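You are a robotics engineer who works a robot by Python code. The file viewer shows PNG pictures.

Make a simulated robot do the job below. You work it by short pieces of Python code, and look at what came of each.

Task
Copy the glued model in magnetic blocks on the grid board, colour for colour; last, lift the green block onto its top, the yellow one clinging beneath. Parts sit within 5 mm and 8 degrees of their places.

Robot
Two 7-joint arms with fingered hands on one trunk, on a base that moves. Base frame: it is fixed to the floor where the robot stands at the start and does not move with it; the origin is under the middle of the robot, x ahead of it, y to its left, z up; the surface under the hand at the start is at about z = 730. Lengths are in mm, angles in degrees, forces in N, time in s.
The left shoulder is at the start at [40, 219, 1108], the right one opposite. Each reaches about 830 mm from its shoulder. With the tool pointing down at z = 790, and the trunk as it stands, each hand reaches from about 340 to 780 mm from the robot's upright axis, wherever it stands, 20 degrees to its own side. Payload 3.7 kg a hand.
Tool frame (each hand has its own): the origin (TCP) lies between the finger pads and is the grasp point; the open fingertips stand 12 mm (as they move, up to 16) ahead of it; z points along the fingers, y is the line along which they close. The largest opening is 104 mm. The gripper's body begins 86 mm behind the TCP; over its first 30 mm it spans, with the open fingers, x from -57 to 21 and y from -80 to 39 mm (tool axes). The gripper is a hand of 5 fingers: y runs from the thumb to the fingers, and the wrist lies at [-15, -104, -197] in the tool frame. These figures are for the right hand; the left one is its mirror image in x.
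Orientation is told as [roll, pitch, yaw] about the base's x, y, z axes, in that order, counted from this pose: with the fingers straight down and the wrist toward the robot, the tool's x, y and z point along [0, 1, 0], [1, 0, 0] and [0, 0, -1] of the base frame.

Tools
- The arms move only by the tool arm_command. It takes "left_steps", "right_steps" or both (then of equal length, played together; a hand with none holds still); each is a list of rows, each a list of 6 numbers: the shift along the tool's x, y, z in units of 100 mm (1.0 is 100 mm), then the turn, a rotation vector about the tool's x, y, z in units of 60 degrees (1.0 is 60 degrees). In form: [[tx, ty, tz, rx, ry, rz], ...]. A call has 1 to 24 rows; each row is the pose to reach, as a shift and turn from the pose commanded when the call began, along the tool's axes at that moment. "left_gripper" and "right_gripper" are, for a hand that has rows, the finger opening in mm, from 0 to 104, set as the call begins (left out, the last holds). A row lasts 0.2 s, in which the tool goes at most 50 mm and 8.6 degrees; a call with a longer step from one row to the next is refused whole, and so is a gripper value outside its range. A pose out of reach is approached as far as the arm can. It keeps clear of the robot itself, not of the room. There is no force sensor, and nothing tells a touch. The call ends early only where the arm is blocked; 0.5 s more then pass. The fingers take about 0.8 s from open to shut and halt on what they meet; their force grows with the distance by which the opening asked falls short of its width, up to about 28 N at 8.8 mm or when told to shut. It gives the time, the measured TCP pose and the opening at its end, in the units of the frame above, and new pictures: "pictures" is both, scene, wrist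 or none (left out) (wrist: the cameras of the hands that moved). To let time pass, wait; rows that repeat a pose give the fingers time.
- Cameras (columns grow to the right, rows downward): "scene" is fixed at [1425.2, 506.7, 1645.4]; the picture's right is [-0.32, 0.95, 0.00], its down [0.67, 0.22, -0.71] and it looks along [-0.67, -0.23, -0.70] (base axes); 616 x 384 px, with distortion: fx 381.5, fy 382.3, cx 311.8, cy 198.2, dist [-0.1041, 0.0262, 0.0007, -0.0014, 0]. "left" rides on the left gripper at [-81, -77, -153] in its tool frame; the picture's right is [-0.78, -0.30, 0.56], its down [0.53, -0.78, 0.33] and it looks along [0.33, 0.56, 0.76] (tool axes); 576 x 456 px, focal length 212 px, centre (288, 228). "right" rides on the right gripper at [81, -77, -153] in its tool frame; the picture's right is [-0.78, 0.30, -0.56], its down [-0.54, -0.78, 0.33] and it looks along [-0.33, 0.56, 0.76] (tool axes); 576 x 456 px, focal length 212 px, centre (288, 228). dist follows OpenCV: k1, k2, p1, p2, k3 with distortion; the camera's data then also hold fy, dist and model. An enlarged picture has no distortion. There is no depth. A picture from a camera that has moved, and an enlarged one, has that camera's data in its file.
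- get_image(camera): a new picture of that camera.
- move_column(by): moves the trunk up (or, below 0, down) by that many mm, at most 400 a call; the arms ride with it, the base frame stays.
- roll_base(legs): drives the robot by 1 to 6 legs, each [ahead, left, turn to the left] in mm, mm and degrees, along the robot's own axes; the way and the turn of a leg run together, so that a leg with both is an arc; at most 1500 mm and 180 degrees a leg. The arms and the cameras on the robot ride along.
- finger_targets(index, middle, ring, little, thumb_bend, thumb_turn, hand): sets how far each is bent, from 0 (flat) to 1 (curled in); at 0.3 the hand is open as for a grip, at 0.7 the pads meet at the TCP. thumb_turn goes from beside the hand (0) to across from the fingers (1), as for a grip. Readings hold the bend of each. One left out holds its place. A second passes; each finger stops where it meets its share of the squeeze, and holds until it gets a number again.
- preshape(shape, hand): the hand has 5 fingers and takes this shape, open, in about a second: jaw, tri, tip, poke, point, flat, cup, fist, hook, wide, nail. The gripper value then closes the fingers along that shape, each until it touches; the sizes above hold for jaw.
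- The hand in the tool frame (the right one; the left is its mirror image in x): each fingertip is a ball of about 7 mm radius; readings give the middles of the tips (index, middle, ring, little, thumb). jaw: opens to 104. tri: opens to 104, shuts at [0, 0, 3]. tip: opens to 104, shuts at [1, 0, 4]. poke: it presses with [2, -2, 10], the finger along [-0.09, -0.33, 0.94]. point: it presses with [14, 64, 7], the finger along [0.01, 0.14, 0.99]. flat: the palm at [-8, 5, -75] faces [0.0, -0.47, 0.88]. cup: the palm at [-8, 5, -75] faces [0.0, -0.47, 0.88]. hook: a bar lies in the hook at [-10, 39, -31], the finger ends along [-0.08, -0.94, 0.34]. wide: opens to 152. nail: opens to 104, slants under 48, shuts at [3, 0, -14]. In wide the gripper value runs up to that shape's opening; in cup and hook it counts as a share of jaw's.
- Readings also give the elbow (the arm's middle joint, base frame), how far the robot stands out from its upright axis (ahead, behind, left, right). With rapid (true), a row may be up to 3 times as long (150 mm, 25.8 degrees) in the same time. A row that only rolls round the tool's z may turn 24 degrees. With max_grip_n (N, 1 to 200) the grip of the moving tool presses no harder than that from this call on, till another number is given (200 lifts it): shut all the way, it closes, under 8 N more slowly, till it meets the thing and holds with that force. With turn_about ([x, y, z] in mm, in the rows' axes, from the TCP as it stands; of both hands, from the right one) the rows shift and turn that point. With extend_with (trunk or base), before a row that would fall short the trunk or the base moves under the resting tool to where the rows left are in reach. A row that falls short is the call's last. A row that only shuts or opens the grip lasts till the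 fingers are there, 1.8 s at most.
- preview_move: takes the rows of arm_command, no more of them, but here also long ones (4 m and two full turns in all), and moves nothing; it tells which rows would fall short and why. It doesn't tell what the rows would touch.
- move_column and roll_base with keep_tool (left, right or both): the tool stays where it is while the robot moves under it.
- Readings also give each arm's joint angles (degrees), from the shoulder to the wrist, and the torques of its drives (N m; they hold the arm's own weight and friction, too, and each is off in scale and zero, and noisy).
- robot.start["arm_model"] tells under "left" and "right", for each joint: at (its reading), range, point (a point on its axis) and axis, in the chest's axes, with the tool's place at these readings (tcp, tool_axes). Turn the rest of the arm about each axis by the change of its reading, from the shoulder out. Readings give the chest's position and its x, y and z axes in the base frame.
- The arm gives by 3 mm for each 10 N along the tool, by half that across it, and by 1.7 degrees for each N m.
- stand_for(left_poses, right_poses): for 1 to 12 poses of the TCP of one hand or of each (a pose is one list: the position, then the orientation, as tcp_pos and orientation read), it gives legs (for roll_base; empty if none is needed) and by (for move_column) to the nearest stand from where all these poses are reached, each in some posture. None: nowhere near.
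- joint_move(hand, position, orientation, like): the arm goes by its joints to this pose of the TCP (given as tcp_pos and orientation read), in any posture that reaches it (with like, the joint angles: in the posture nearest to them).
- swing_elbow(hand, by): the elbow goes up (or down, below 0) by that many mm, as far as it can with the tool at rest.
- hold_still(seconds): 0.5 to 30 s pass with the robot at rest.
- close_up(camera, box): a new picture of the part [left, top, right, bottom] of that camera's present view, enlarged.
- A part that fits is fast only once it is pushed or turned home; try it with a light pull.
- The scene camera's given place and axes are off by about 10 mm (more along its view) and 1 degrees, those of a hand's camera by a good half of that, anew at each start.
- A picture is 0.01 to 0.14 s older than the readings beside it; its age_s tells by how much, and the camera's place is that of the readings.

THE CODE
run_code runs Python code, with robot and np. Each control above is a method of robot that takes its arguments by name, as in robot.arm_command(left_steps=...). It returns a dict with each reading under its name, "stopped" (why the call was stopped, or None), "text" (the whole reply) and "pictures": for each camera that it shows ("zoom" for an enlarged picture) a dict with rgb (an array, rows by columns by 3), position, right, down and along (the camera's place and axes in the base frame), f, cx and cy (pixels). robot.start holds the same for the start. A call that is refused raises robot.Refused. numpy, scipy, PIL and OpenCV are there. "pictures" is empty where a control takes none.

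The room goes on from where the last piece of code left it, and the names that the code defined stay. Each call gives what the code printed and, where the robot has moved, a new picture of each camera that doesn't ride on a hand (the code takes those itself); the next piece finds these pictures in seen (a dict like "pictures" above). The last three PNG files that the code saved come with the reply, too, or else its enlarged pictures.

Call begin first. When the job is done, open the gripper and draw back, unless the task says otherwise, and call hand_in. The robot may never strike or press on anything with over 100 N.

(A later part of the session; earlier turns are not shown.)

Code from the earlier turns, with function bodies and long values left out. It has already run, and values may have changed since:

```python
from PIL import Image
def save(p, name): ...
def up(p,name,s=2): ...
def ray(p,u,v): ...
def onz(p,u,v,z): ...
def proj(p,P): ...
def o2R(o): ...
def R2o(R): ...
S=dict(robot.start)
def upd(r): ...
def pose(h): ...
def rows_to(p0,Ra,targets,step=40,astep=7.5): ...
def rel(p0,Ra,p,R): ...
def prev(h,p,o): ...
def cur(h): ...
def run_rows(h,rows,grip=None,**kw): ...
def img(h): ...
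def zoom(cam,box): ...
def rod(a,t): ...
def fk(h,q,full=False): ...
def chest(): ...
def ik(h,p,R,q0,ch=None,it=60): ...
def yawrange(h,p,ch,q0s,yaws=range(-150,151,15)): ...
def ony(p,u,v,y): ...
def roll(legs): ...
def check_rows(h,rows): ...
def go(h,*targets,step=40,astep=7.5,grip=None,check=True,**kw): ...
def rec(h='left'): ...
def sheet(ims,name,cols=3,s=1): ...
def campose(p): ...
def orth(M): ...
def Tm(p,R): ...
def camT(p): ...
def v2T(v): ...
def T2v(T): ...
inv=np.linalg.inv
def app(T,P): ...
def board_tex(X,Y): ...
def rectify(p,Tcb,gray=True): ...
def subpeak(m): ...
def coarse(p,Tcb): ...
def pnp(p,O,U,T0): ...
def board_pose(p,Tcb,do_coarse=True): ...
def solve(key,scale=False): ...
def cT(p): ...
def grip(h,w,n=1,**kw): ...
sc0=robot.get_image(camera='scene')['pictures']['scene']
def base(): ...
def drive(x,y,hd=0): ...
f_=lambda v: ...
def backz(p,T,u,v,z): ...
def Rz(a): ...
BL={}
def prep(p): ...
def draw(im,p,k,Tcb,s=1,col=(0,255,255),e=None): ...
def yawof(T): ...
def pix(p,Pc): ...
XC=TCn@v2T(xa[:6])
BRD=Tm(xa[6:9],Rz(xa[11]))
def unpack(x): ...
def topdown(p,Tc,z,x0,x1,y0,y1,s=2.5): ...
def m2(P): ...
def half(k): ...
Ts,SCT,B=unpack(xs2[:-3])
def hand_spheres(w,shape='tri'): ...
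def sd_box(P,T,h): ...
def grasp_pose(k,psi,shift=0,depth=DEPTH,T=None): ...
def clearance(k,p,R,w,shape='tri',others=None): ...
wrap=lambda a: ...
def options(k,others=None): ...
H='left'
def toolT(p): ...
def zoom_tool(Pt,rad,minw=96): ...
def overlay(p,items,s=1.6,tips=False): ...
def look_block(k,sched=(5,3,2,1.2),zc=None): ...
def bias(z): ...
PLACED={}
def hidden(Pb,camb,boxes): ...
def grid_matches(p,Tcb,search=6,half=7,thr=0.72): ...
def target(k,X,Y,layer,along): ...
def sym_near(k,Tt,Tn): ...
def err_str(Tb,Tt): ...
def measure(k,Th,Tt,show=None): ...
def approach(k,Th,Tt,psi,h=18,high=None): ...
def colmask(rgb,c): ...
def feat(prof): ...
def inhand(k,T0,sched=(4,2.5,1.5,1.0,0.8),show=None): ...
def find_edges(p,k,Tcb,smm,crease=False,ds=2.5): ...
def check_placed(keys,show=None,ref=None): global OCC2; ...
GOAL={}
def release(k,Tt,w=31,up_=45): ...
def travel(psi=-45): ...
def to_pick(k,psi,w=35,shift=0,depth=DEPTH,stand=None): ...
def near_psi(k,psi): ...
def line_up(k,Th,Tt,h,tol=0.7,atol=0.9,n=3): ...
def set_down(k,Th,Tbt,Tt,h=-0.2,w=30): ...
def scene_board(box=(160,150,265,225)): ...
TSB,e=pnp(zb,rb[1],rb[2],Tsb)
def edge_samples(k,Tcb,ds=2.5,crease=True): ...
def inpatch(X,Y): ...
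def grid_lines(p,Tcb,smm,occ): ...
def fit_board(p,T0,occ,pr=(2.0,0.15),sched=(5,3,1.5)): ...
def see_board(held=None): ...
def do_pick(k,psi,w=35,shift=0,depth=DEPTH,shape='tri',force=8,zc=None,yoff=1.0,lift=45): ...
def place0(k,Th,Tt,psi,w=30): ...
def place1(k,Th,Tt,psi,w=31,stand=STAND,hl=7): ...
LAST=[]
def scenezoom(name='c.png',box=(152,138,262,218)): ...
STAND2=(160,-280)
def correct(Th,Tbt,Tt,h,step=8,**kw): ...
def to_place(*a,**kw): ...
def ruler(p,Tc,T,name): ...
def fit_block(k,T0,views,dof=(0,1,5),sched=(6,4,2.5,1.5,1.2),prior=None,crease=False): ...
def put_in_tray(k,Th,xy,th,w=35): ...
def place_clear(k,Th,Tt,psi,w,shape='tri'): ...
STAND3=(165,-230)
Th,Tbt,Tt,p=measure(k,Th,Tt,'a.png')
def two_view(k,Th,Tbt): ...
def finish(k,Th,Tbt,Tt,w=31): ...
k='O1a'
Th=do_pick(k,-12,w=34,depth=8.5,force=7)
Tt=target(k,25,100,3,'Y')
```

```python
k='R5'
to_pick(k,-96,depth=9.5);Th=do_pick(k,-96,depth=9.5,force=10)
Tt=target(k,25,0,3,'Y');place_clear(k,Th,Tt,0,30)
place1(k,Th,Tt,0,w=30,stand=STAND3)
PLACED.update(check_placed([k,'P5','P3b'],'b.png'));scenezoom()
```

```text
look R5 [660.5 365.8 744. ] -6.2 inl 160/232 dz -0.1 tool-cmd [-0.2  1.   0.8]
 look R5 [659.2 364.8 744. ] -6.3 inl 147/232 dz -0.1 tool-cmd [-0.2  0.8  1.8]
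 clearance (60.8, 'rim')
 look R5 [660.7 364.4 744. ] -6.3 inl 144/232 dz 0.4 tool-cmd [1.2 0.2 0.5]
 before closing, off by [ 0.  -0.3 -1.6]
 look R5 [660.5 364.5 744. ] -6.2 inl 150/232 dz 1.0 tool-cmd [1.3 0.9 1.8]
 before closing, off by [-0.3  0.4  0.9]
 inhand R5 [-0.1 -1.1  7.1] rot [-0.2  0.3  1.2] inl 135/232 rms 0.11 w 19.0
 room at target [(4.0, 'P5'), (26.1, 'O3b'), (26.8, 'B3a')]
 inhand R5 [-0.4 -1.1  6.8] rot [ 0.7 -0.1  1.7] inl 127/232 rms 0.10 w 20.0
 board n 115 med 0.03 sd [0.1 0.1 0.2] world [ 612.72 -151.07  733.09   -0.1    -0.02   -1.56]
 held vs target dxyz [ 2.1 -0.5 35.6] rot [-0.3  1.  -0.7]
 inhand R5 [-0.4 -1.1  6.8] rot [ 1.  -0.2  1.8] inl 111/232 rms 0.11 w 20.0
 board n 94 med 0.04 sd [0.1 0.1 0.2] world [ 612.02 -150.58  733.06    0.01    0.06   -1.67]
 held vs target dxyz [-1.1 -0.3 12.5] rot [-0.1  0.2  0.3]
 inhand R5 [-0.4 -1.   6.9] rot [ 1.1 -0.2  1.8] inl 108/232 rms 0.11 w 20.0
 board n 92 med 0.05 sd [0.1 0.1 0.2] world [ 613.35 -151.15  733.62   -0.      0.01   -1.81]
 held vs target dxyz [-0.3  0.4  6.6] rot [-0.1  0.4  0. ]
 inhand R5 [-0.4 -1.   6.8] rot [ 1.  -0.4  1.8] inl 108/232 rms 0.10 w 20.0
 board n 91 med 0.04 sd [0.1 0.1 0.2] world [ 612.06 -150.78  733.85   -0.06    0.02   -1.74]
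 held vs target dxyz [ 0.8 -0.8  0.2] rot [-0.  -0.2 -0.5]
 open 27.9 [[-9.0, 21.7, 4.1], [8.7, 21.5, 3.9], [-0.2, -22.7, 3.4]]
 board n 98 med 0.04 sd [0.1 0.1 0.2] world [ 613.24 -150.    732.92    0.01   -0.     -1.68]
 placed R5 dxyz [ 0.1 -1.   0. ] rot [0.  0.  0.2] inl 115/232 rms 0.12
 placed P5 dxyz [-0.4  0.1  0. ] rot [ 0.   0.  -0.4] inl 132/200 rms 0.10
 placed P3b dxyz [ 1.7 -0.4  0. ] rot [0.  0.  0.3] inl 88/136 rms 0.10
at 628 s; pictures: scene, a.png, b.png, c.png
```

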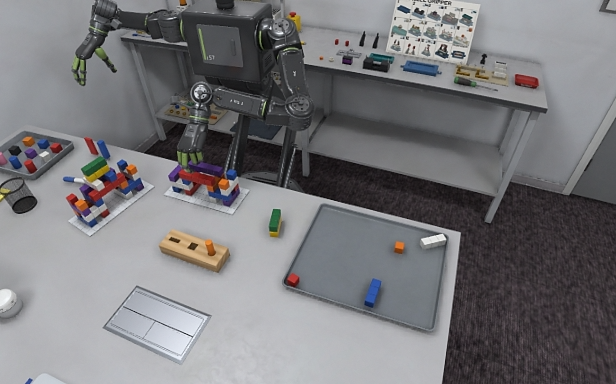

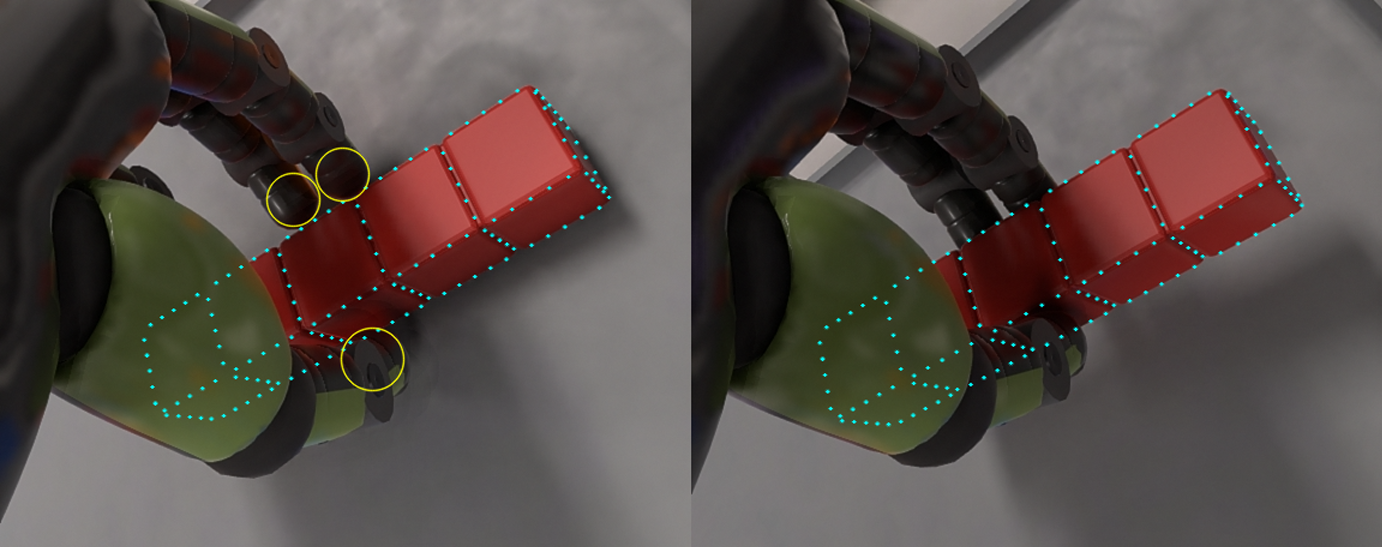

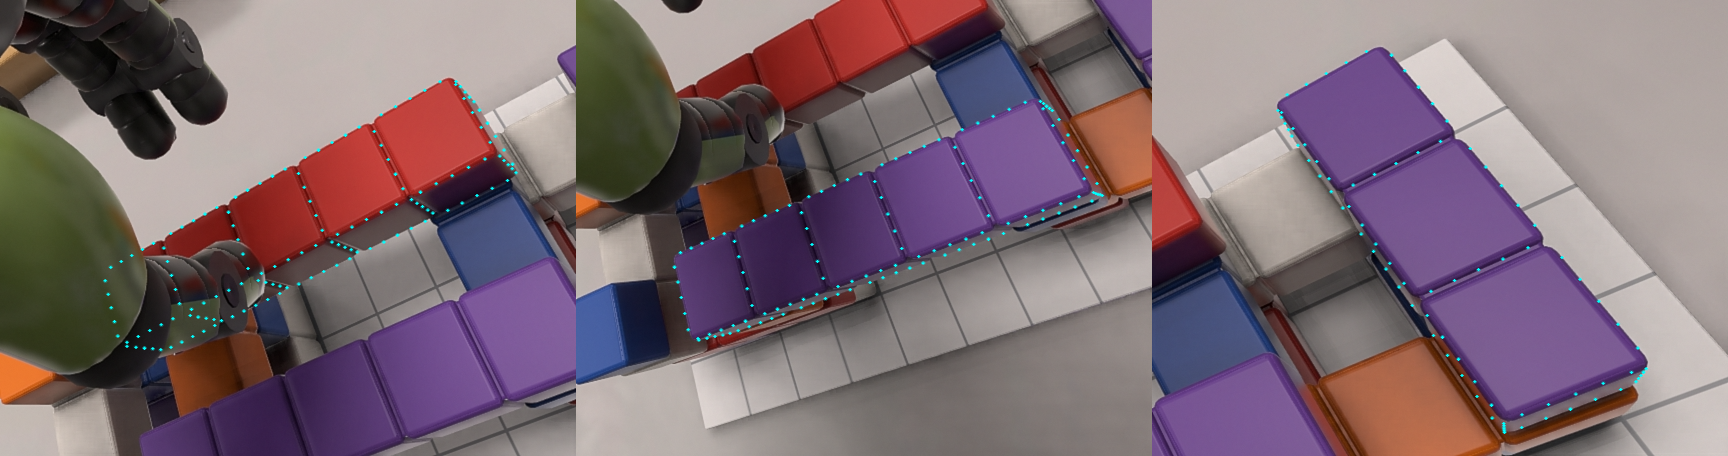

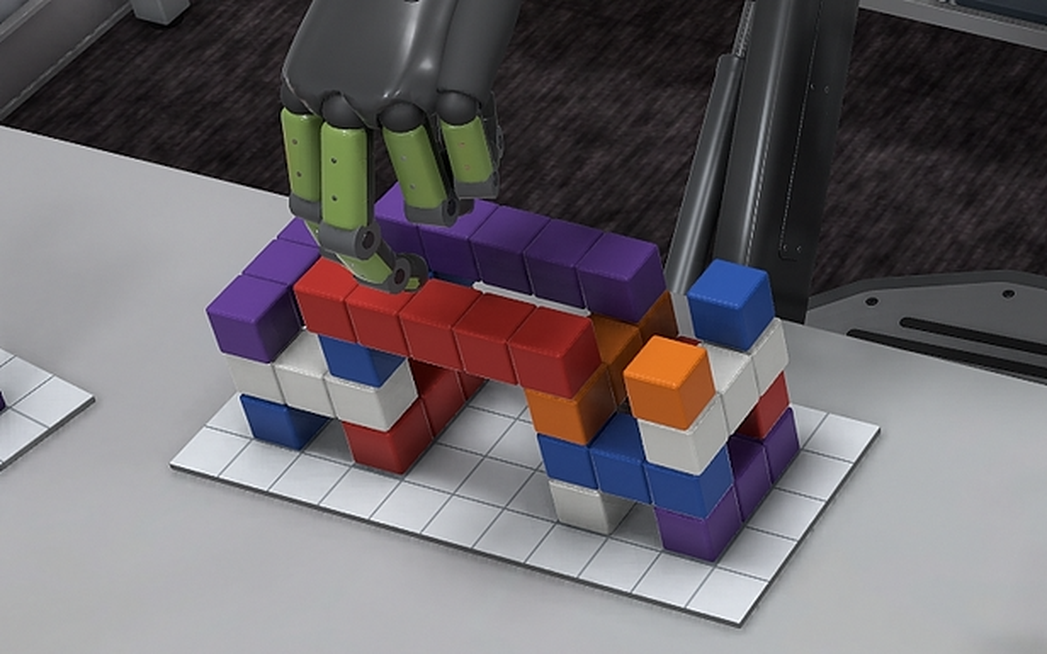

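```python
k='R1'
zs=dict(zoom('scene',[270,260,334,300]))
Ts_,inf=fit_block(k,BL[k],[(zs,SCT)],dof=(0,1,5),sched=(4,2,1.2),crease=True);print(Ts_[:3,3],yawof(Ts_),inf['inl']);BL[k]=Ts_
print(clearance(k,*grasp_pose(k,75,0,4.5),33))
to_pick(k,75,w=33,depth=4.5)
print(S['left_joint angles'],S['left_elbow'])
T,z,inf=look_block(k);Image.fromarray(overlay(z,[(k,inv(cT(z))@T)],1.6,True)).save('b.png')
```

```text
[860.29 266.02 743.49] -15.522241498629766 68
(1.7, 'rim')
[59.1, 34.2, -61.3, 68.5, 26.4, -96.2, 99.3] [546.0, 282.8, 1006.9]
 look R1 [860.   265.68 744.  ] -16.0 inl 41/48 rms 0.13 free dz [-0.3  0.6 -1.4  0.2] tool-cmd [ 0.14 -0.09  0.03] [-0.6 -0.2  0.2]
at 640 s; pictures: scene, b.png
```

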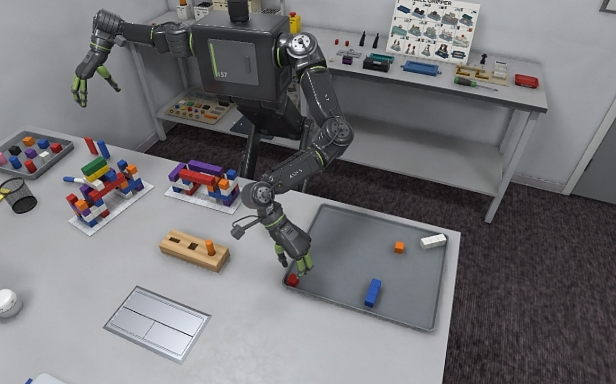

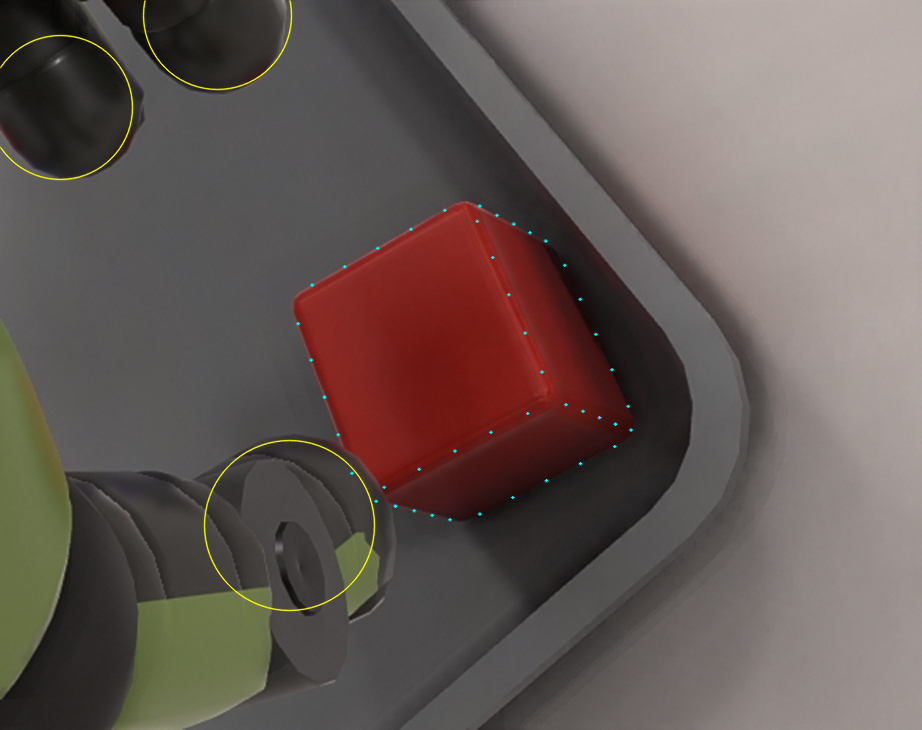

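```python
BL[k]=T
Th=do_pick(k,75,w=33,depth=4.7,yoff=0.5,force=6,lift=35)
print(S['left_fingertips'])
```

```text
look R1 [860.  265.6 744. ] -16.5 inl 63/72 dz -1.3 tool-cmd [-0.6 -0.2  0.2]
 look R1 [858.6 267.5 744. ] -15.9 inl 53/72 dz -0.1 tool-cmd [-0.9  0.1  1.5]
 clearance (1.9, 'rim')
 look R1 [860.3 265.8 744. ] -16.9 inl 60/72 dz -1.9 tool-cmd [-0.5 -1.   0.7]
 before closing, off by [-1.   0.2  0.4]
 inhand R1 [-0.2 -1.  12.1] rot [0.1 0.3 3.2] inl 55/72 rms 0.11 w 18.2
[[-8.7, 15.8, 3.9], [8.4, 16.9, 3.9], [25.4, -5.1, -64.6], [36.4, -6.5, -71.4], [1.4, -19.6, 3.5]]
at 645 s; pictures: scene, a.png
```

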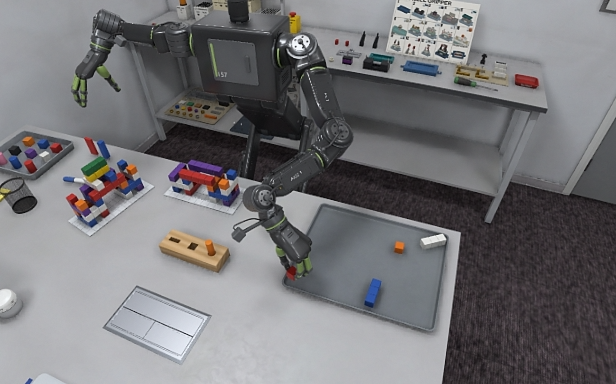

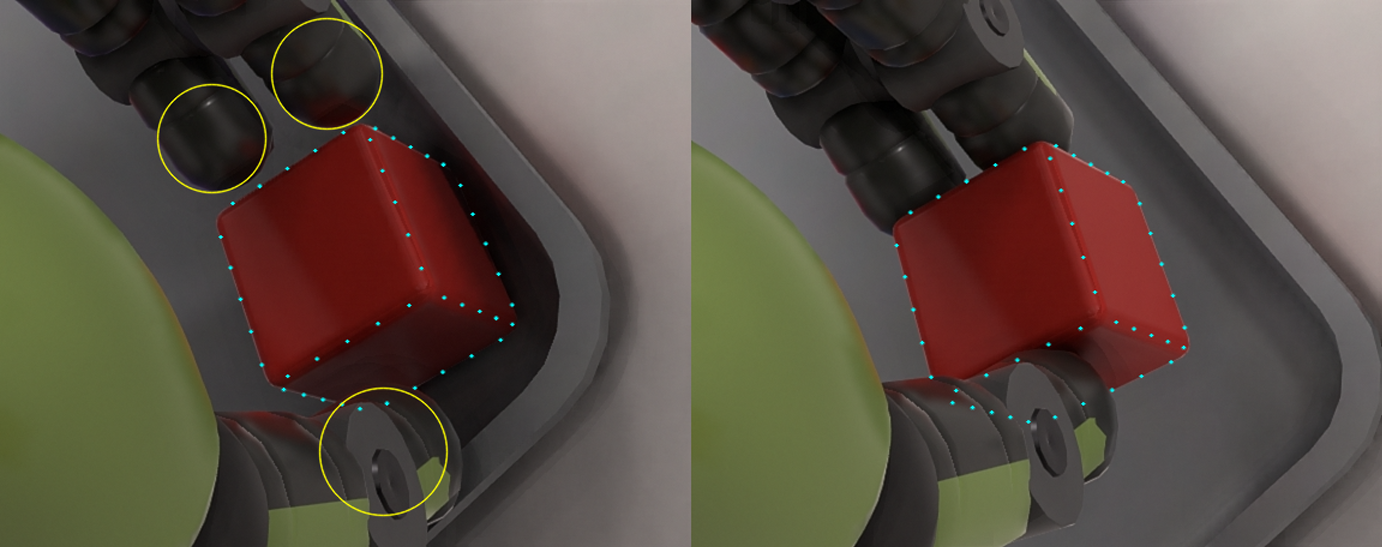

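```python
put_in_tray(k,Th,(770,330),30,w=35)
psi=30;p_,R_=grasp_pose(k,psi,0);go(H,(p_+[0,0,45],R_))
Th=do_pick(k,psi,w=35,depth=8.5,force=7)
```

```text
set-down clearance (59.5, 'rim') 126.7
 inhand R1 [-0.2 -1.  12.1] rot [0.8 0.5 2.8] inl 60/72 rms 0.10 w 18.2
 look R1 [771.  329.7 744. ] -59.1 inl 66/72 dz -1.3 tool-cmd [ 0.7 -2.   1.2]
 look R1 [772.1 330.  744. ] -59.3 inl 64/72 dz -0.0 tool-cmd [-0.1 -2.  -0.3]
 clearance (59.3, 'rim')
 look R1 [771.6 330.9 744. ] -59.7 inl 65/72 dz -0.8 tool-cmd [ 0.8 -0.5 -0.5]
 before closing, off by [ 0.5 -1.4  0.3]
 look R1 [771.3 330.8 744. ] -59.9 inl 69/72 dz -1.0 tool-cmd [-0.5 -0.5  0.7]
 before closing, off by [-0.6  0.9  1.4]
 inhand R1 [-0.4 -1.   9.1] rot [ 1.3 -1.9  2. ] inl 60/72 rms 0.10 w 20.7
at 659 s; pictures: scene, a.png
```

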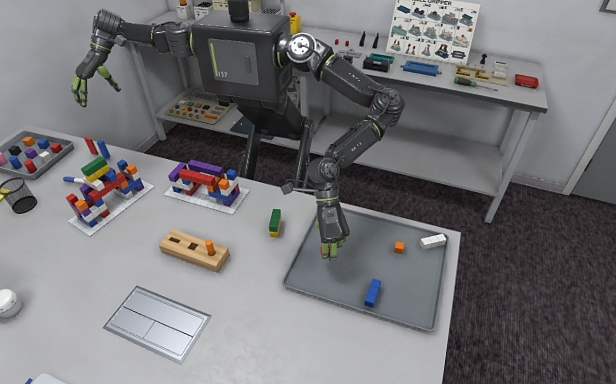

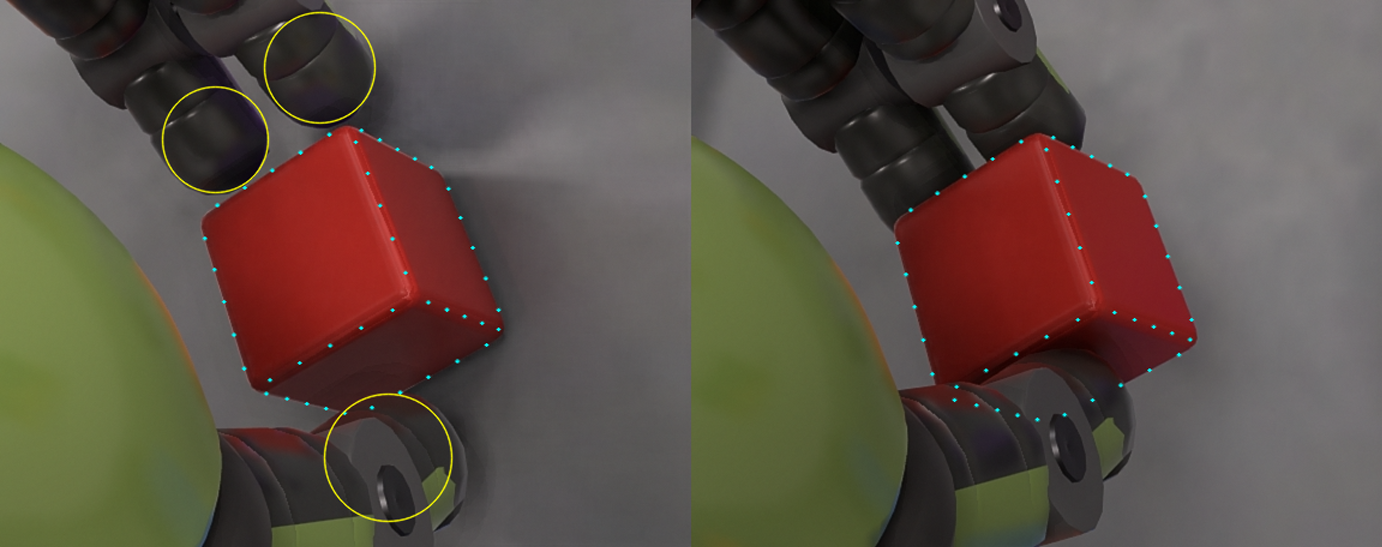

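```python
Tt=target(k,-24.4,-100,3,'Y');place_clear(k,Th,Tt,0,31)
place1(k,Th,Tt,0,w=31,stand=STAND2);GOAL[k]=target(k,-25,-100,3,'Y')
PLACED.update(check_placed([k,'P3b'],'b.png'));scenezoom()
```

```text
room at target [(10.5, 'P3b'), (18.1, 'R5'), (22.5, 'P5')]
 inhand R1 [-0.9 -1.9  8.5] rot [ 1.  -0.9  1.4] inl 62/72 rms 0.14 w 20.4
 board n 89 med 0.04 sd [0.1 0.2 0.3] world [ 612.3  -150.6   733.01    0.01    0.04   -1.68]
 held vs target dxyz [-0.4  0.4 35.6] rot [ 1.2 -0.3  0.5]
 inhand R1 [-1.5 -2.   7.9] rot [ 0.9 -1.8  1.2] inl 60/72 rms 0.12 w 20.0
 board n 86 med 0.04 sd [0.1 0.2 0.3] world [ 614.5  -149.99  734.34    0.01   -0.05   -1.71]
 held vs target dxyz [-0.4 -1.1 16.4] rot [-0.9  0.2  0.1]
 inhand R1 [-1.5 -2.   7.8] rot [ 0.7 -1.8  1.3] inl 57/72 rms 0.12 w 20.0
 board n 85 med 0.04 sd [0.1 0.2 0.3] world [ 614.69 -149.8   733.6     0.03   -0.02   -1.75]
 held vs target dxyz [ 1.1 -1.3  5.2] rot [-0.1 -0.2  0. ]
 inhand R1 [-1.6 -2.1  7.7] rot [ 0.6 -1.8  1.4] inl 58/72 rms 0.12 w 20.0
 board n 85 med 0.04 sd [0.1 0.2 0.3] world [ 614.01 -150.32  733.73    0.04    0.02   -1.79]
 held vs target dxyz [ 0.5 -0.7  6.1] rot [-0.1 -0.3 -0.1]
 inhand R1 [-1.6 -2.1  7.6] rot [ 0.7 -1.8  1.2] inl 60/72 rms 0.13 w 20.0
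 board n 84 med 0.03 sd [0.1 0.2 0.3] world [ 614.   -150.28  733.74    0.04    0.02   -1.79]
 held vs target dxyz [ 0.5 -0.6  6.2] rot [-0.1 -0.2  0.1]
 inhand R1 [-1.6 -2.1  7.6] rot [ 0.6 -1.6  1.3] inl 57/72 rms 0.12 w 20.0
 board n 87 med 0.04 sd [0.1 0.2 0.3] world [ 613.66 -149.4   732.92   -0.     -0.01   -1.67]
 held vs target dxyz [-0.5 -0.2  1. ] rot [ 0.1 -0.2  0.1]
 open 30.5 [[-8.3, 22.8, 4.3], [8.7, 21.7, 3.9], [0.8, -24.4, 2.7]]
 board n 90 med 0.04 sd [0.1 0.2 0.3] world [ 614.33 -149.13  733.64   -0.04   -0.03   -1.71]
 placed R1 dxyz [0.9 0.5 0. ] rot [0.  0.  0.6] inl 67/72 rms 0.14
 placed P3b dxyz [ 1.7 -0.7  0. ] rot [ 0.   0.  -0.2] inl 107/125 rms 0.10
at 677 s; pictures: scene, b.png, c.png
```

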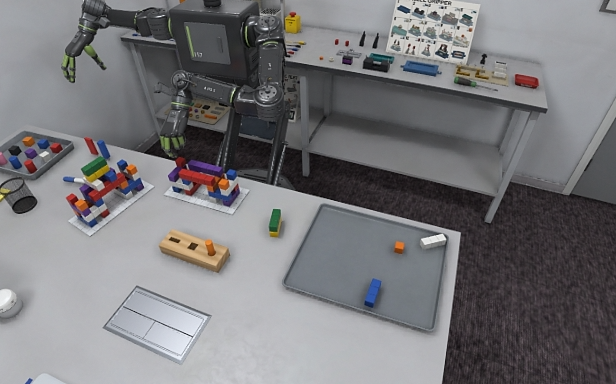

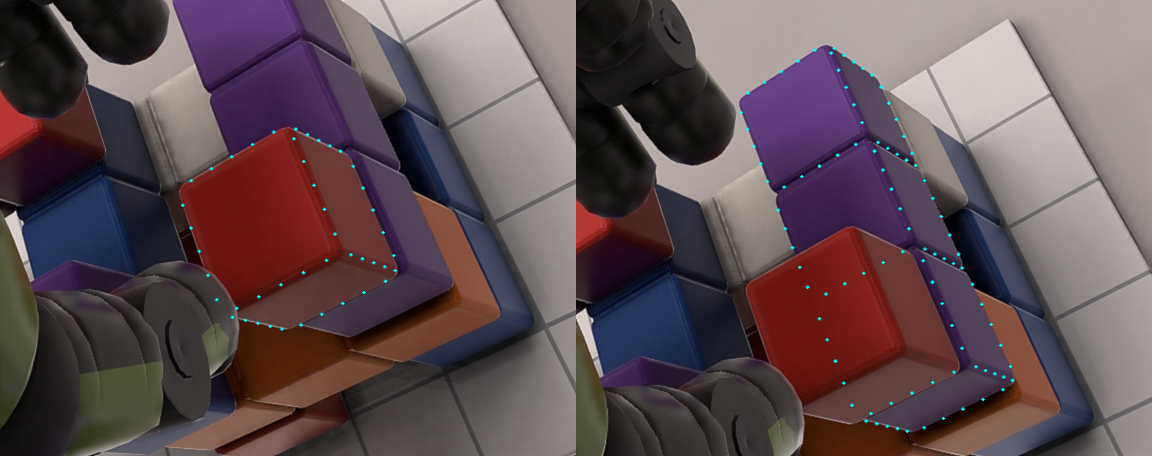

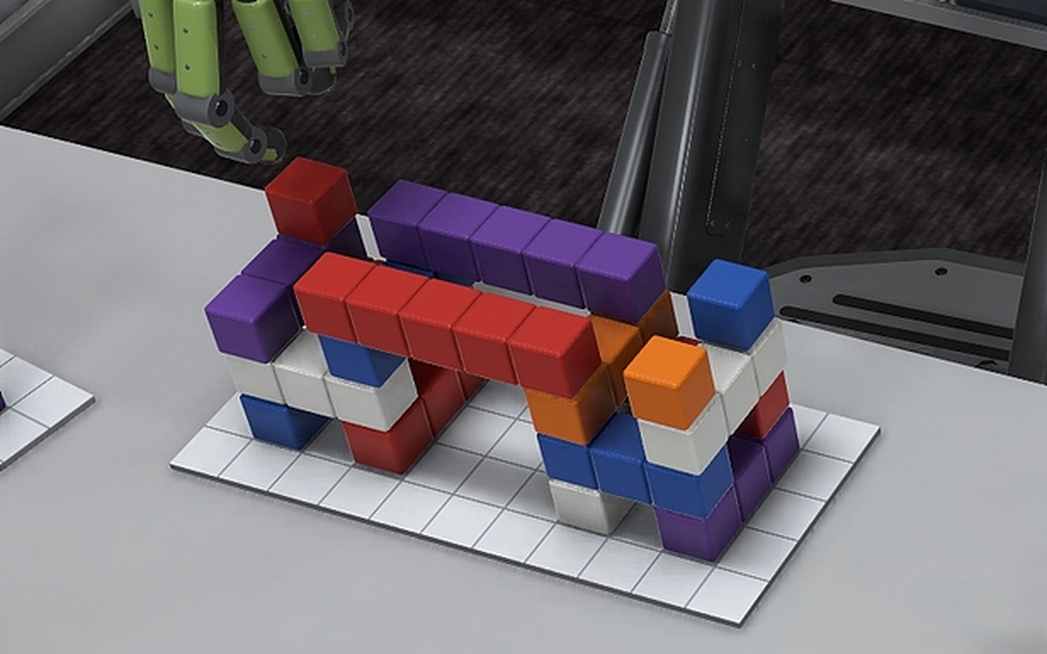

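```python
k='O1b'
to_pick(k,2,w=34,depth=8);Th=do_pick(k,2,w=34,depth=8,force=7)
Tt=target(k,25.7,-100,3,'Y');place_clear(k,Th,Tt,0,30)
place1(k,Th,Tt,0,w=30,stand=STAND2);GOAL[k]=target(k,25,-100,3,'Y')
PLACED.update(check_placed([k,'R1','P3b'],'b.png'));scenezoom()
```

```text
look O1b [654.  524.4 744. ] 1.2 inl 71/72 dz -0.0 tool-cmd [0.  2.2 2.9]
 look O1b [654.3 523.8 744. ] 1.3 inl 62/72 dz -0.2 tool-cmd [0.9 1.1 1.1]
 clearance (51.2, 'W3b')
 look O1b [655.  523.7 744. ] 1.2 inl 69/72 dz -0.0 tool-cmd [0.6 0.6 1.8]
 before closing, off by [0.3 0.9 0.6]
 inhand O1b [ 0.4 -0.9  8.4] rot [0.2 0.7 0.6] inl 61/72 rms 0.11 w 19.8
 room at target [(3.8, 'R1'), (10.0, 'P3b'), (22.1, 'R5')]
 inhand O1b [ 0.2 -0.9  8.3] rot [0.1 0.1 0.7] inl 59/72 rms 0.14 w 20.8
 board n 80 med 0.04 sd [0.1 0.1 0.3] world [ 612.92 -150.37  732.55   -0.08   -0.02   -1.72]
 held vs target dxyz [ 0.7 -1.1 38.4] rot [-0.6  0.1 -0.5]
 inhand O1b [ 0.1 -0.9  8.2] rot [ 0.8 -0.3  0.2] inl 52/72 rms 0.12 w 20.8
 board n 82 med 0.04 sd [0.1 0.1 0.3] world [ 613.49 -149.72  733.02   -0.     -0.03   -1.71]
 held vs target dxyz [ 1.   0.5 12.9] rot [-0.7  0.4  0.5]
 inhand O1b [ 0.1 -0.9  8.2] rot [ 0.9 -0.4  0.4] inl 50/72 rms 0.11 w 20.8
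 board n 79 med 0.04 sd [0.1 0.1 0.3] world [ 612.97 -149.98  733.72   -0.04   -0.03   -1.63]
 held vs target dxyz [ 0.5 -0.5  6.7] rot [ 0.   0.4 -0.2]
 inhand O1b [ 0.  -1.1  8.1] rot [ 1.1 -0.3  0.4] inl 55/72 rms 0.14 w 20.8
 board n 80 med 0.04 sd [0.1 0.2 0.3] world [ 613.97 -150.23  733.2    -0.     -0.04   -1.68]
 held vs target dxyz [-0.3 -1.2  7.6] rot [0.3 0.2 0.3]
 inhand O1b [-0.  -1.1  8. ] rot [ 1.2 -0.3  0.2] inl 51/72 rms 0.13 w 20.8
 board n 80 med 0.03 sd [0.1 0.1 0.2] world [ 613.59 -149.58  732.62   -0.05   -0.     -1.74]
 held vs target dxyz [ 0.  -0.1  6.4] rot [-0.   0.3  0.1]
 inhand O1b [ 0.2 -1.1  8. ] rot [1.5 0.3 0.3] inl 52/72 rms 0.14 w 19.9
 board n 81 med 0.04 sd [0.1 0.1 0.2] world [ 612.37 -149.4   734.52    0.01    0.02   -1.72]
 held vs target dxyz [-0.2  0.6 -0.3] rot [ 0.5  0.5 -0.1]
 open 28.8 [[-8.8, 22.8, 3.8], [8.8, 22.7, 3.9], [-0.2, -22.4, 3.4]]
 board n 83 med 0.03 sd [0.1 0.2 0.3] world [ 612.39 -149.55  734.61   -0.01    0.01   -1.69]
 placed O1b dxyz [0.1 0.6 0. ] rot [ 0.  0. -0.] inl 41/72 rms 0.14
 placed R1 dxyz [1.2 1.8 0. ] rot [ 0.   0.  -0.4] inl 59/72 rms 0.15
 placed P3b dxyz [1.9 0.4 0. ] rot [ 0.   0.  -0.2] inl 84/96 rms 0.09
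at 714 s; pictures: scene, a.png, b.png, c.png
```

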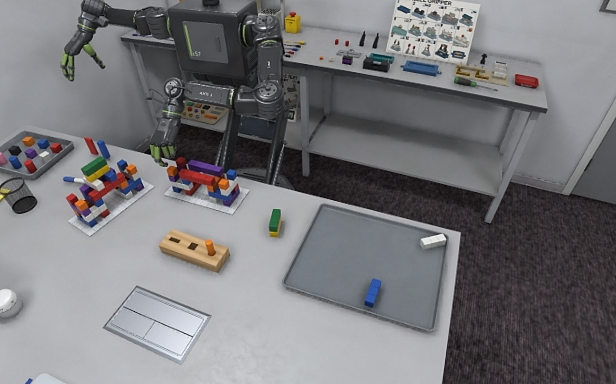

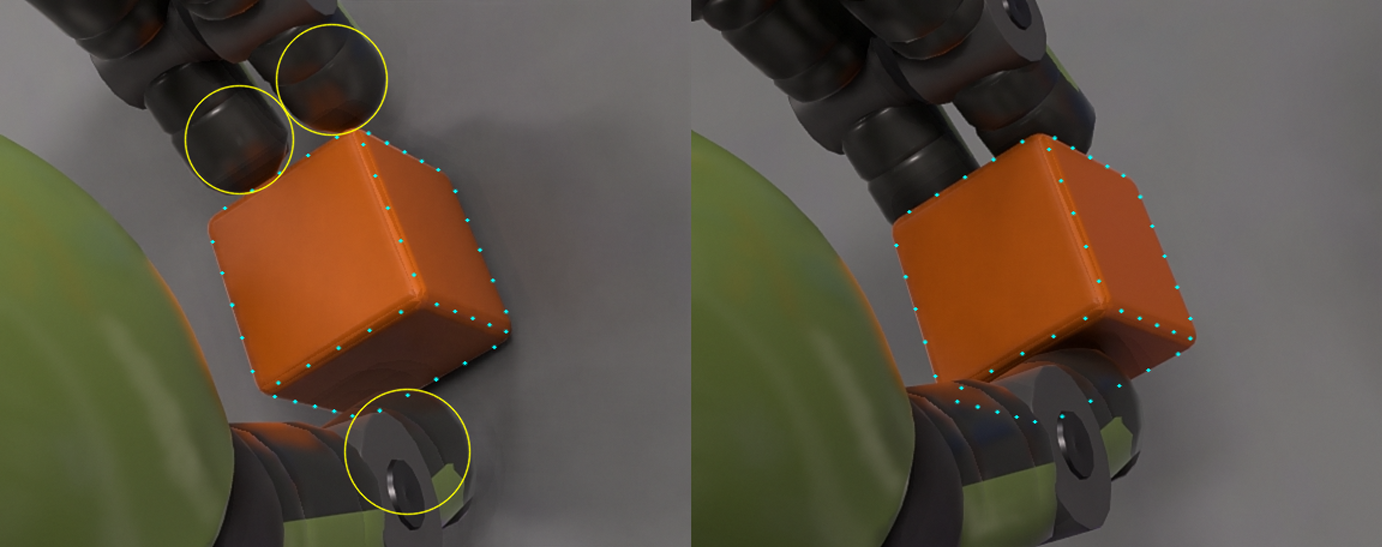

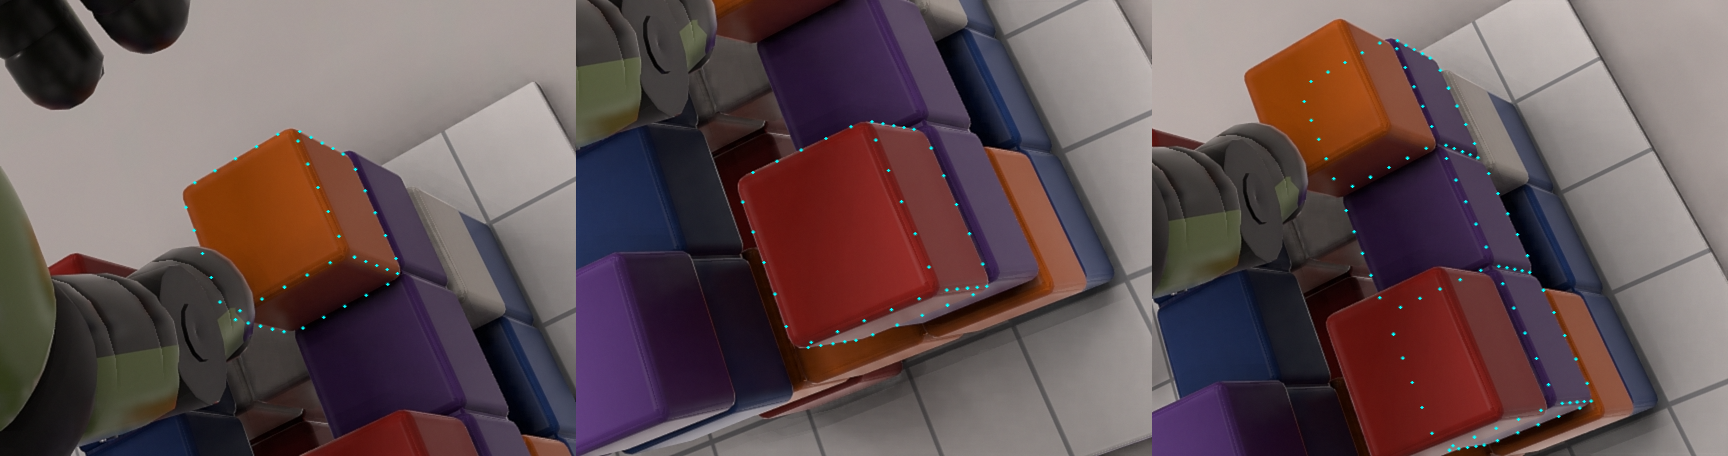

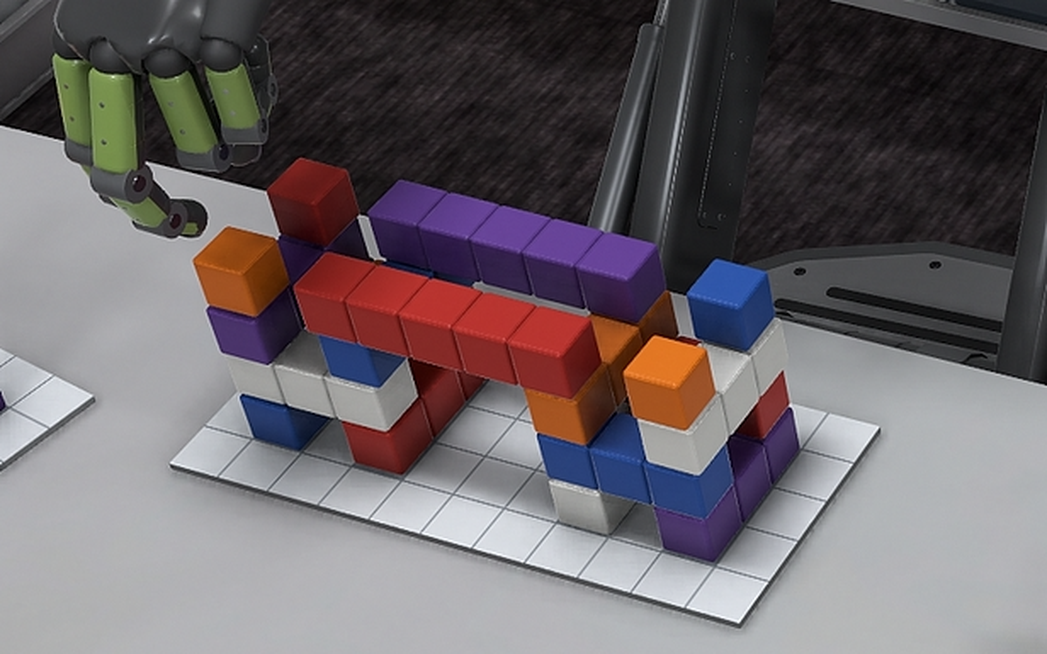

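```python
k='B3d'
zs=dict(zoom('scene',[340,262,420,322]))
Ts_,inf=fit_block(k,BL[k],[(zs,SCT)],dof=(0,1,5),sched=(4,2,1.2),crease=True);print(Ts_[:3,3],yawof(Ts_),inf['inl']);BL[k]=Ts_
print(options(k))
to_pick(k,86);Th=do_pick(k,86)
Tt=target(k,0,25,4,'X');place_clear(k,Th,Tt,-90,31)
place1(k,Th,Tt,-90,w=31)
PLACED.update(check_placed([k,'R5','P5'],'b.png'));scenezoom(box=(152,130,262,215))
```

```text
[830.43 482.43 743.49] -3.966833596619532 144
[('a', -94, (39.4, 'rim')), ('a', 86, (37.8, 'rim')), ('e', -4, (-1.2, 'rim')), ('e', 176, (-0.7, 'rim'))]
 look B3d [829.3 483.2 744. ] -4.0 inl 117/152 dz 0.1 tool-cmd [0.6 0.9 1.8]
 look B3d [828.8 483.5 744. ] -3.8 inl 107/152 dz 0.1 tool-cmd [ 1.2  1.3 -0.3]
 clearance (39.5, 'rim')
 look B3d [829.7 482.8 744. ] -3.9 inl 111/152 dz 0.4 tool-cmd [2.  0.1 0.8]
 before closing, off by [-0.   0.4  0.9]
 inhand B3d [ 0.4 -0.7  7.4] rot [-0.2  0.   1.1] inl 97/152 rms 0.10 w 20.3
 room at target [(8.8, 'R5'), (9.1, 'P5'), (34.1, 'O3b')]
 inhand B3d [ 0.4 -0.5  7.5] rot [-0.1 -0.5  1.3] inl 98/152 rms 0.14 w 20.4
 board n 89 med 0.04 sd [0.1 0.1 0.2] world [ 613.06 -149.92  732.99    0.02   -0.     -1.77]
 held vs target dxyz [ 0.1  0.9 35.4] rot [-0.   0.6 -0.2]
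 inhand B3d [ 0.4 -0.5  7.6] rot [ 0.2 -0.9  1.1] inl 94/152 rms 0.13 w 20.4
 board n 88 med 0.04 sd [0.1 0.1 0.2] world [ 613.79 -149.3   733.83   -0.02    0.02   -1.76]
 held vs target dxyz [ 3.  -1.  12.9] rot [ 0.5  0.6 -0.1]
 inhand B3d [ 0.3 -0.6  7.6] rot [ 0.8 -1.2  1. ] inl 96/152 rms 0.13 w 20.4
 board n 82 med 0.04 sd [0.1 0.1 0.2] world [ 614.14 -149.83  733.7    -0.02   -0.     -1.65]
 held vs target dxyz [-0.9  0.4  6.7] rot [0.5 0.2 0.1]
 inhand B3d [ 0.2 -0.6  7.6] rot [ 0.9 -1.1  1. ] inl 97/152 rms 0.13 w 20.4
 board n 79 med 0.04 sd [0.1 0.1 0.2] world [ 613.7  -148.69  733.38   -0.03    0.01   -1.73]
 held vs target dxyz [-0.   0.1  7.1] rot [ 0.2 -0.4  0.1]
 inhand B3d [ 0.3 -0.6  7.6] rot [ 0.9 -1.1  0.8] inl 93/152 rms 0.12 w 20.4
 board n 83 med 0.03 sd [0.1 0.1 0.2] world [ 615.28 -150.04  731.79   -0.02   -0.04   -1.67]
 held vs target dxyz [-1.5 -0.2  0.7] rot [ 0.1 -0.1  0.3]
 open 29.7 [[-8.8, 21.8, 4.3], [9.2, 22.6, 3.6], [1.1, -24.0, 3.3]]
 board n 82 med 0.04 sd [0.1 0.1 0.3] world [ 614.5  -150.21  733.95   -0.06   -0.02   -1.73]
 placed B3d dxyz [-1.7  0.1  0. ] rot [0.  0.  0.2] inl 102/152 rms 0.16
 placed R5 dxyz [ 0.2 -1.1  0. ] rot [0.  0.  0.3] inl 98/173 rms 0.12
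 placed P5 dxyz [-0.3 -0.1  0. ] rot [ 0.   0.  -0.4] inl 140/213 rms 0.11
at 751 s; pictures: scene, a.png, b.png, c.png
```

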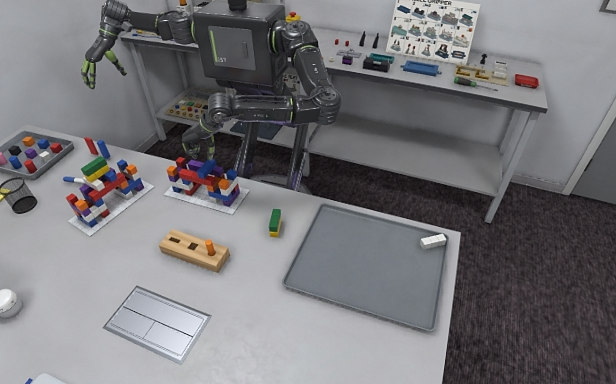

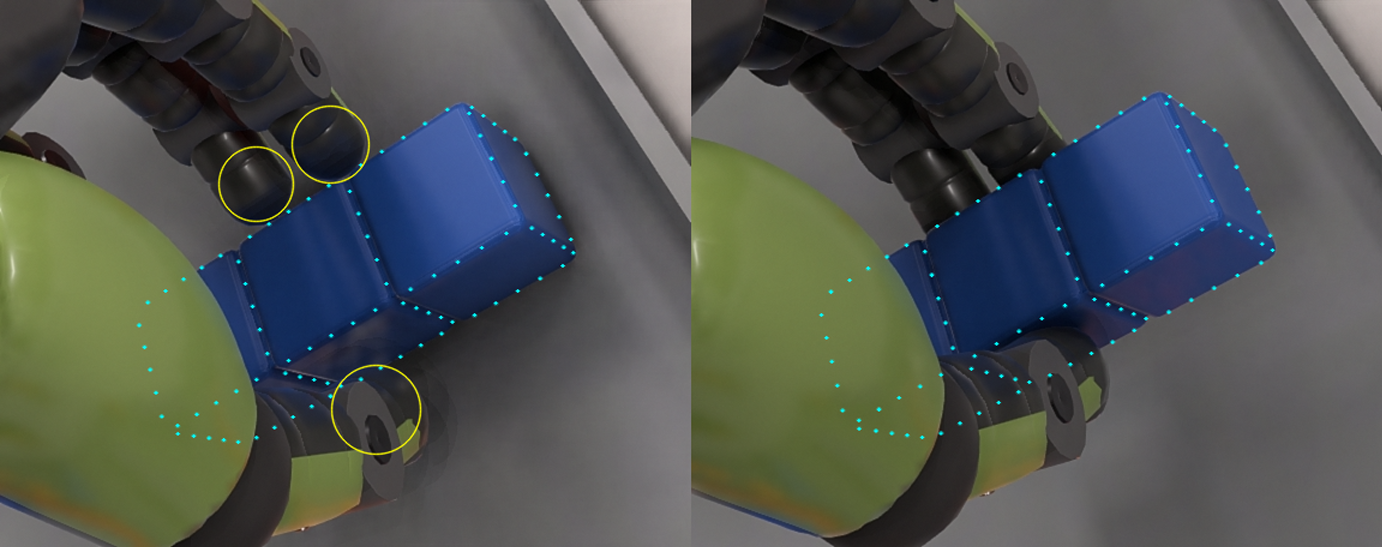

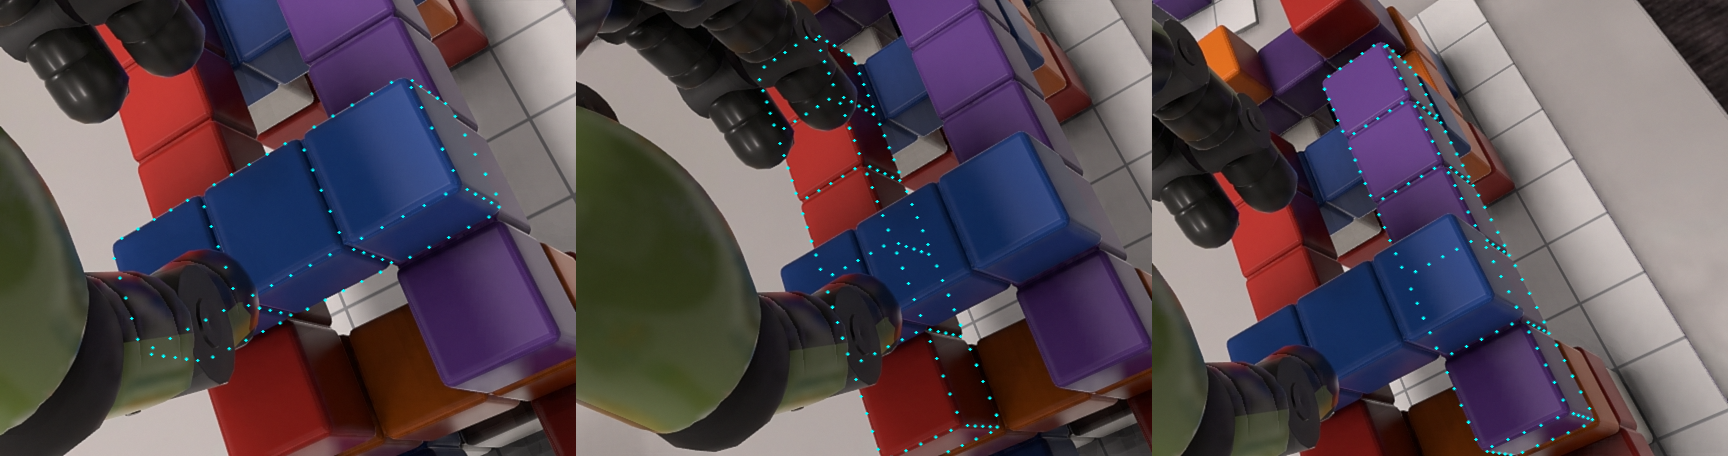

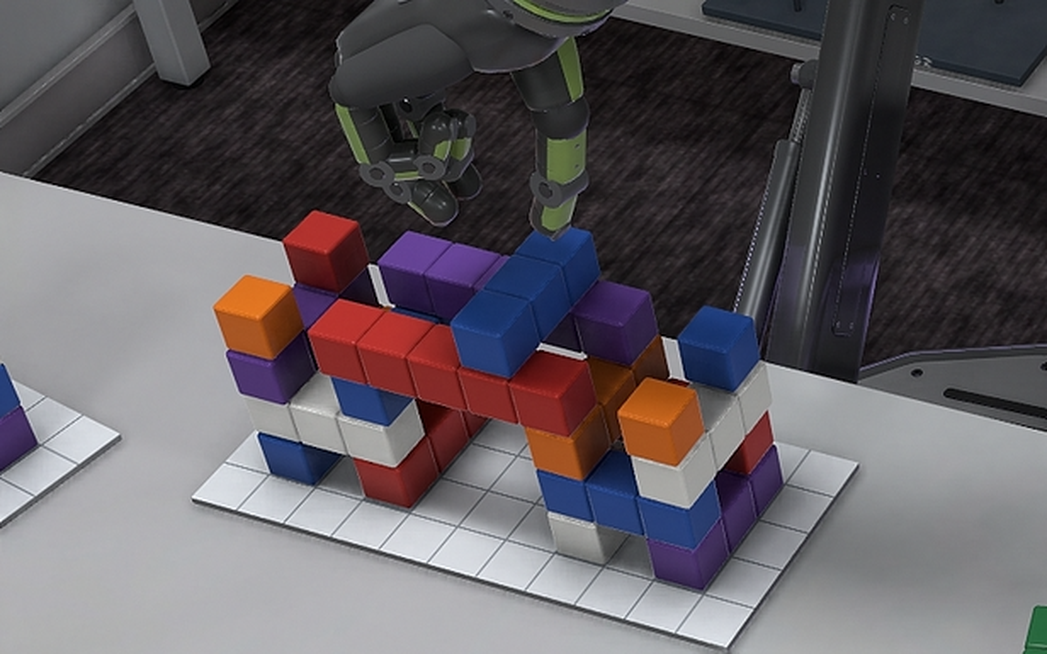

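```python
k='W3b'
zs=dict(zoom('scene',[400,220,464,262]))
Ts_,inf=fit_block(k,BL[k],[(zs,SCT)],dof=(0,1,5),sched=(4,2,1.2),crease=True);print(Ts_[:3,3],yawof(Ts_),inf['inl']);BL[k]=Ts_
print(options(k))
to_pick(k,33,depth=8.5);Th=do_pick(k,33,depth=8.5)
Tt=target(k,0,-25,4,'X');place_clear(k,Th,Tt,-90,30)
place1(k,Th,Tt,-90,w=30)
PLACED.update(check_placed([k,'B3d','P5'],'b.png'));scenezoom(box=(152,130,262,215))
```

```text
[599.49 618.88 743.5 ] 123.22280834156179 149
[('a', 33, (7.0, 'rim')), ('a', -147, (4.5, 'rim')), ('e', 123, (-3.3, 'rim')), ('e', -57, (-2.8, 'rim'))]
 look W3b [599.6 617.3 744. ] 123.1 inl 132/152 dz 0.5 tool-cmd [-2.2 -1.6  0.2]
 look W3b [600.2 616.9 744. ] 123.3 inl 112/152 dz 0.2 tool-cmd [-0.1 -0.2  0.6]
 clearance (8.7, 'rim')
 look W3b [599.4 617.9 744. ] 123.1 inl 116/152 dz 0.1 tool-cmd [-1.6  1.1 -1. ]
 before closing, off by [-0.6  0.5 -1.6]
 look W3b [599.5 618.1 744. ] 123.1 inl 109/152 dz 0.0 tool-cmd [-1.1  1.4 -0.7]
 before closing, off by [ 0.1 -0.5  0.4]
 inhand W3b [ 0.1 -1.   7.3] rot [0.4 0.3 0.6] inl 100/152 rms 0.12 w 20.1
 room at target [(3.6, 'B3d'), (8.9, 'R5'), (9.3, 'P5')]
 inhand W3b [ 0.2 -1.5  7.5] rot [-0.2 -1.1  0.6] inl 101/152 rms 0.09 w 17.7
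 board n 77 med 0.05 sd [0.1 0.1 0.2] world [ 612.9  -150.65  733.59   -0.03    0.04   -1.67]
 held vs target dxyz [ 0.2 -0.8 34.1] rot [-0.5  1.4 -0. ]
 inhand W3b [ 0.2 -1.4  7.6] rot [-0.4 -1.2  0.7] inl 101/152 rms 0.09 w 17.7
 board n 78 med 0.05 sd [0.1 0.1 0.2] world [ 614.2  -150.1   734.61    0.02   -0.03   -1.76]
 held vs target dxyz [-0.9  1.7 13.2] rot [-0.   0.3 -0.1]
 inhand W3b [ 0.2 -1.4  7.6] rot [-0.5 -1.3  0.8] inl 96/152 rms 0.08 w 17.7
 board n 77 med 0.05 sd [0.1 0.1 0.2] world [ 613.97 -149.6   733.56    0.02    0.     -1.69]
 held vs target dxyz [ 0.  -0.9  6.4] rot [-0.4 -0.1 -0.2]
 inhand W3b [-0.1 -1.4  7.7] rot [-0.6 -1.2 -0. ] inl 96/152 rms 0.08 w 17.7
 board n 72 med 0.05 sd [0.1 0.1 0.2] world [ 613.28 -150.59  732.78   -0.08    0.03   -1.67]
 held vs target dxyz [0.7 0.4 7.7] rot [-0.  -0.1  0.6]
 inhand W3b [-0.1 -1.4  7.7] rot [-0.6 -1.2 -0. ] inl 95/152 rms 0.08 w 17.7
 board n 74 med 0.05 sd [0.1 0.1 0.2] world [ 612.79 -150.17  733.15   -0.04    0.03   -1.69]
 held vs target dxyz [0.7 0.  6.4] rot [0.1 0.1 0.1]
 inhand W3b [-0.3 -1.5  7.7] rot [-0.2 -1.1  0.4] inl 93/152 rms 0.08 w 17.3
 board n 71 med 0.06 sd [0.1 0.1 0.2] world [ 613.21 -149.58  734.37   -0.02    0.     -1.79]
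 held vs target dxyz [ 0.1 -0.1  0.7] rot [ 0.5 -0.  -0.3]
 open 32.0 [[-8.3, 21.7, 4.4], [9.2, 21.5, 4.3], [0.6, -23.7, 2.8]]
 board n 74 med 0.05 sd [0.1 0.1 0.2] world [ 612.08 -150.75  733.65   -0.04    0.02   -1.78]
 placed W3b dxyz [ 0.5 -0.1  0. ] rot [ 0.   0.  -0.4] inl 114/152 rms 0.11
 placed B3d dxyz [-1.6 -0.   0. ] rot [ 0.  0. -0.] inl 86/136 rms 0.13
 placed P5 dxyz [-0.4 -0.1  0. ] rot [ 0.   0.  -0.5] inl 86/166 rms 0.07
at 788 s; pictures: scene, a.png, b.png, c.png
```

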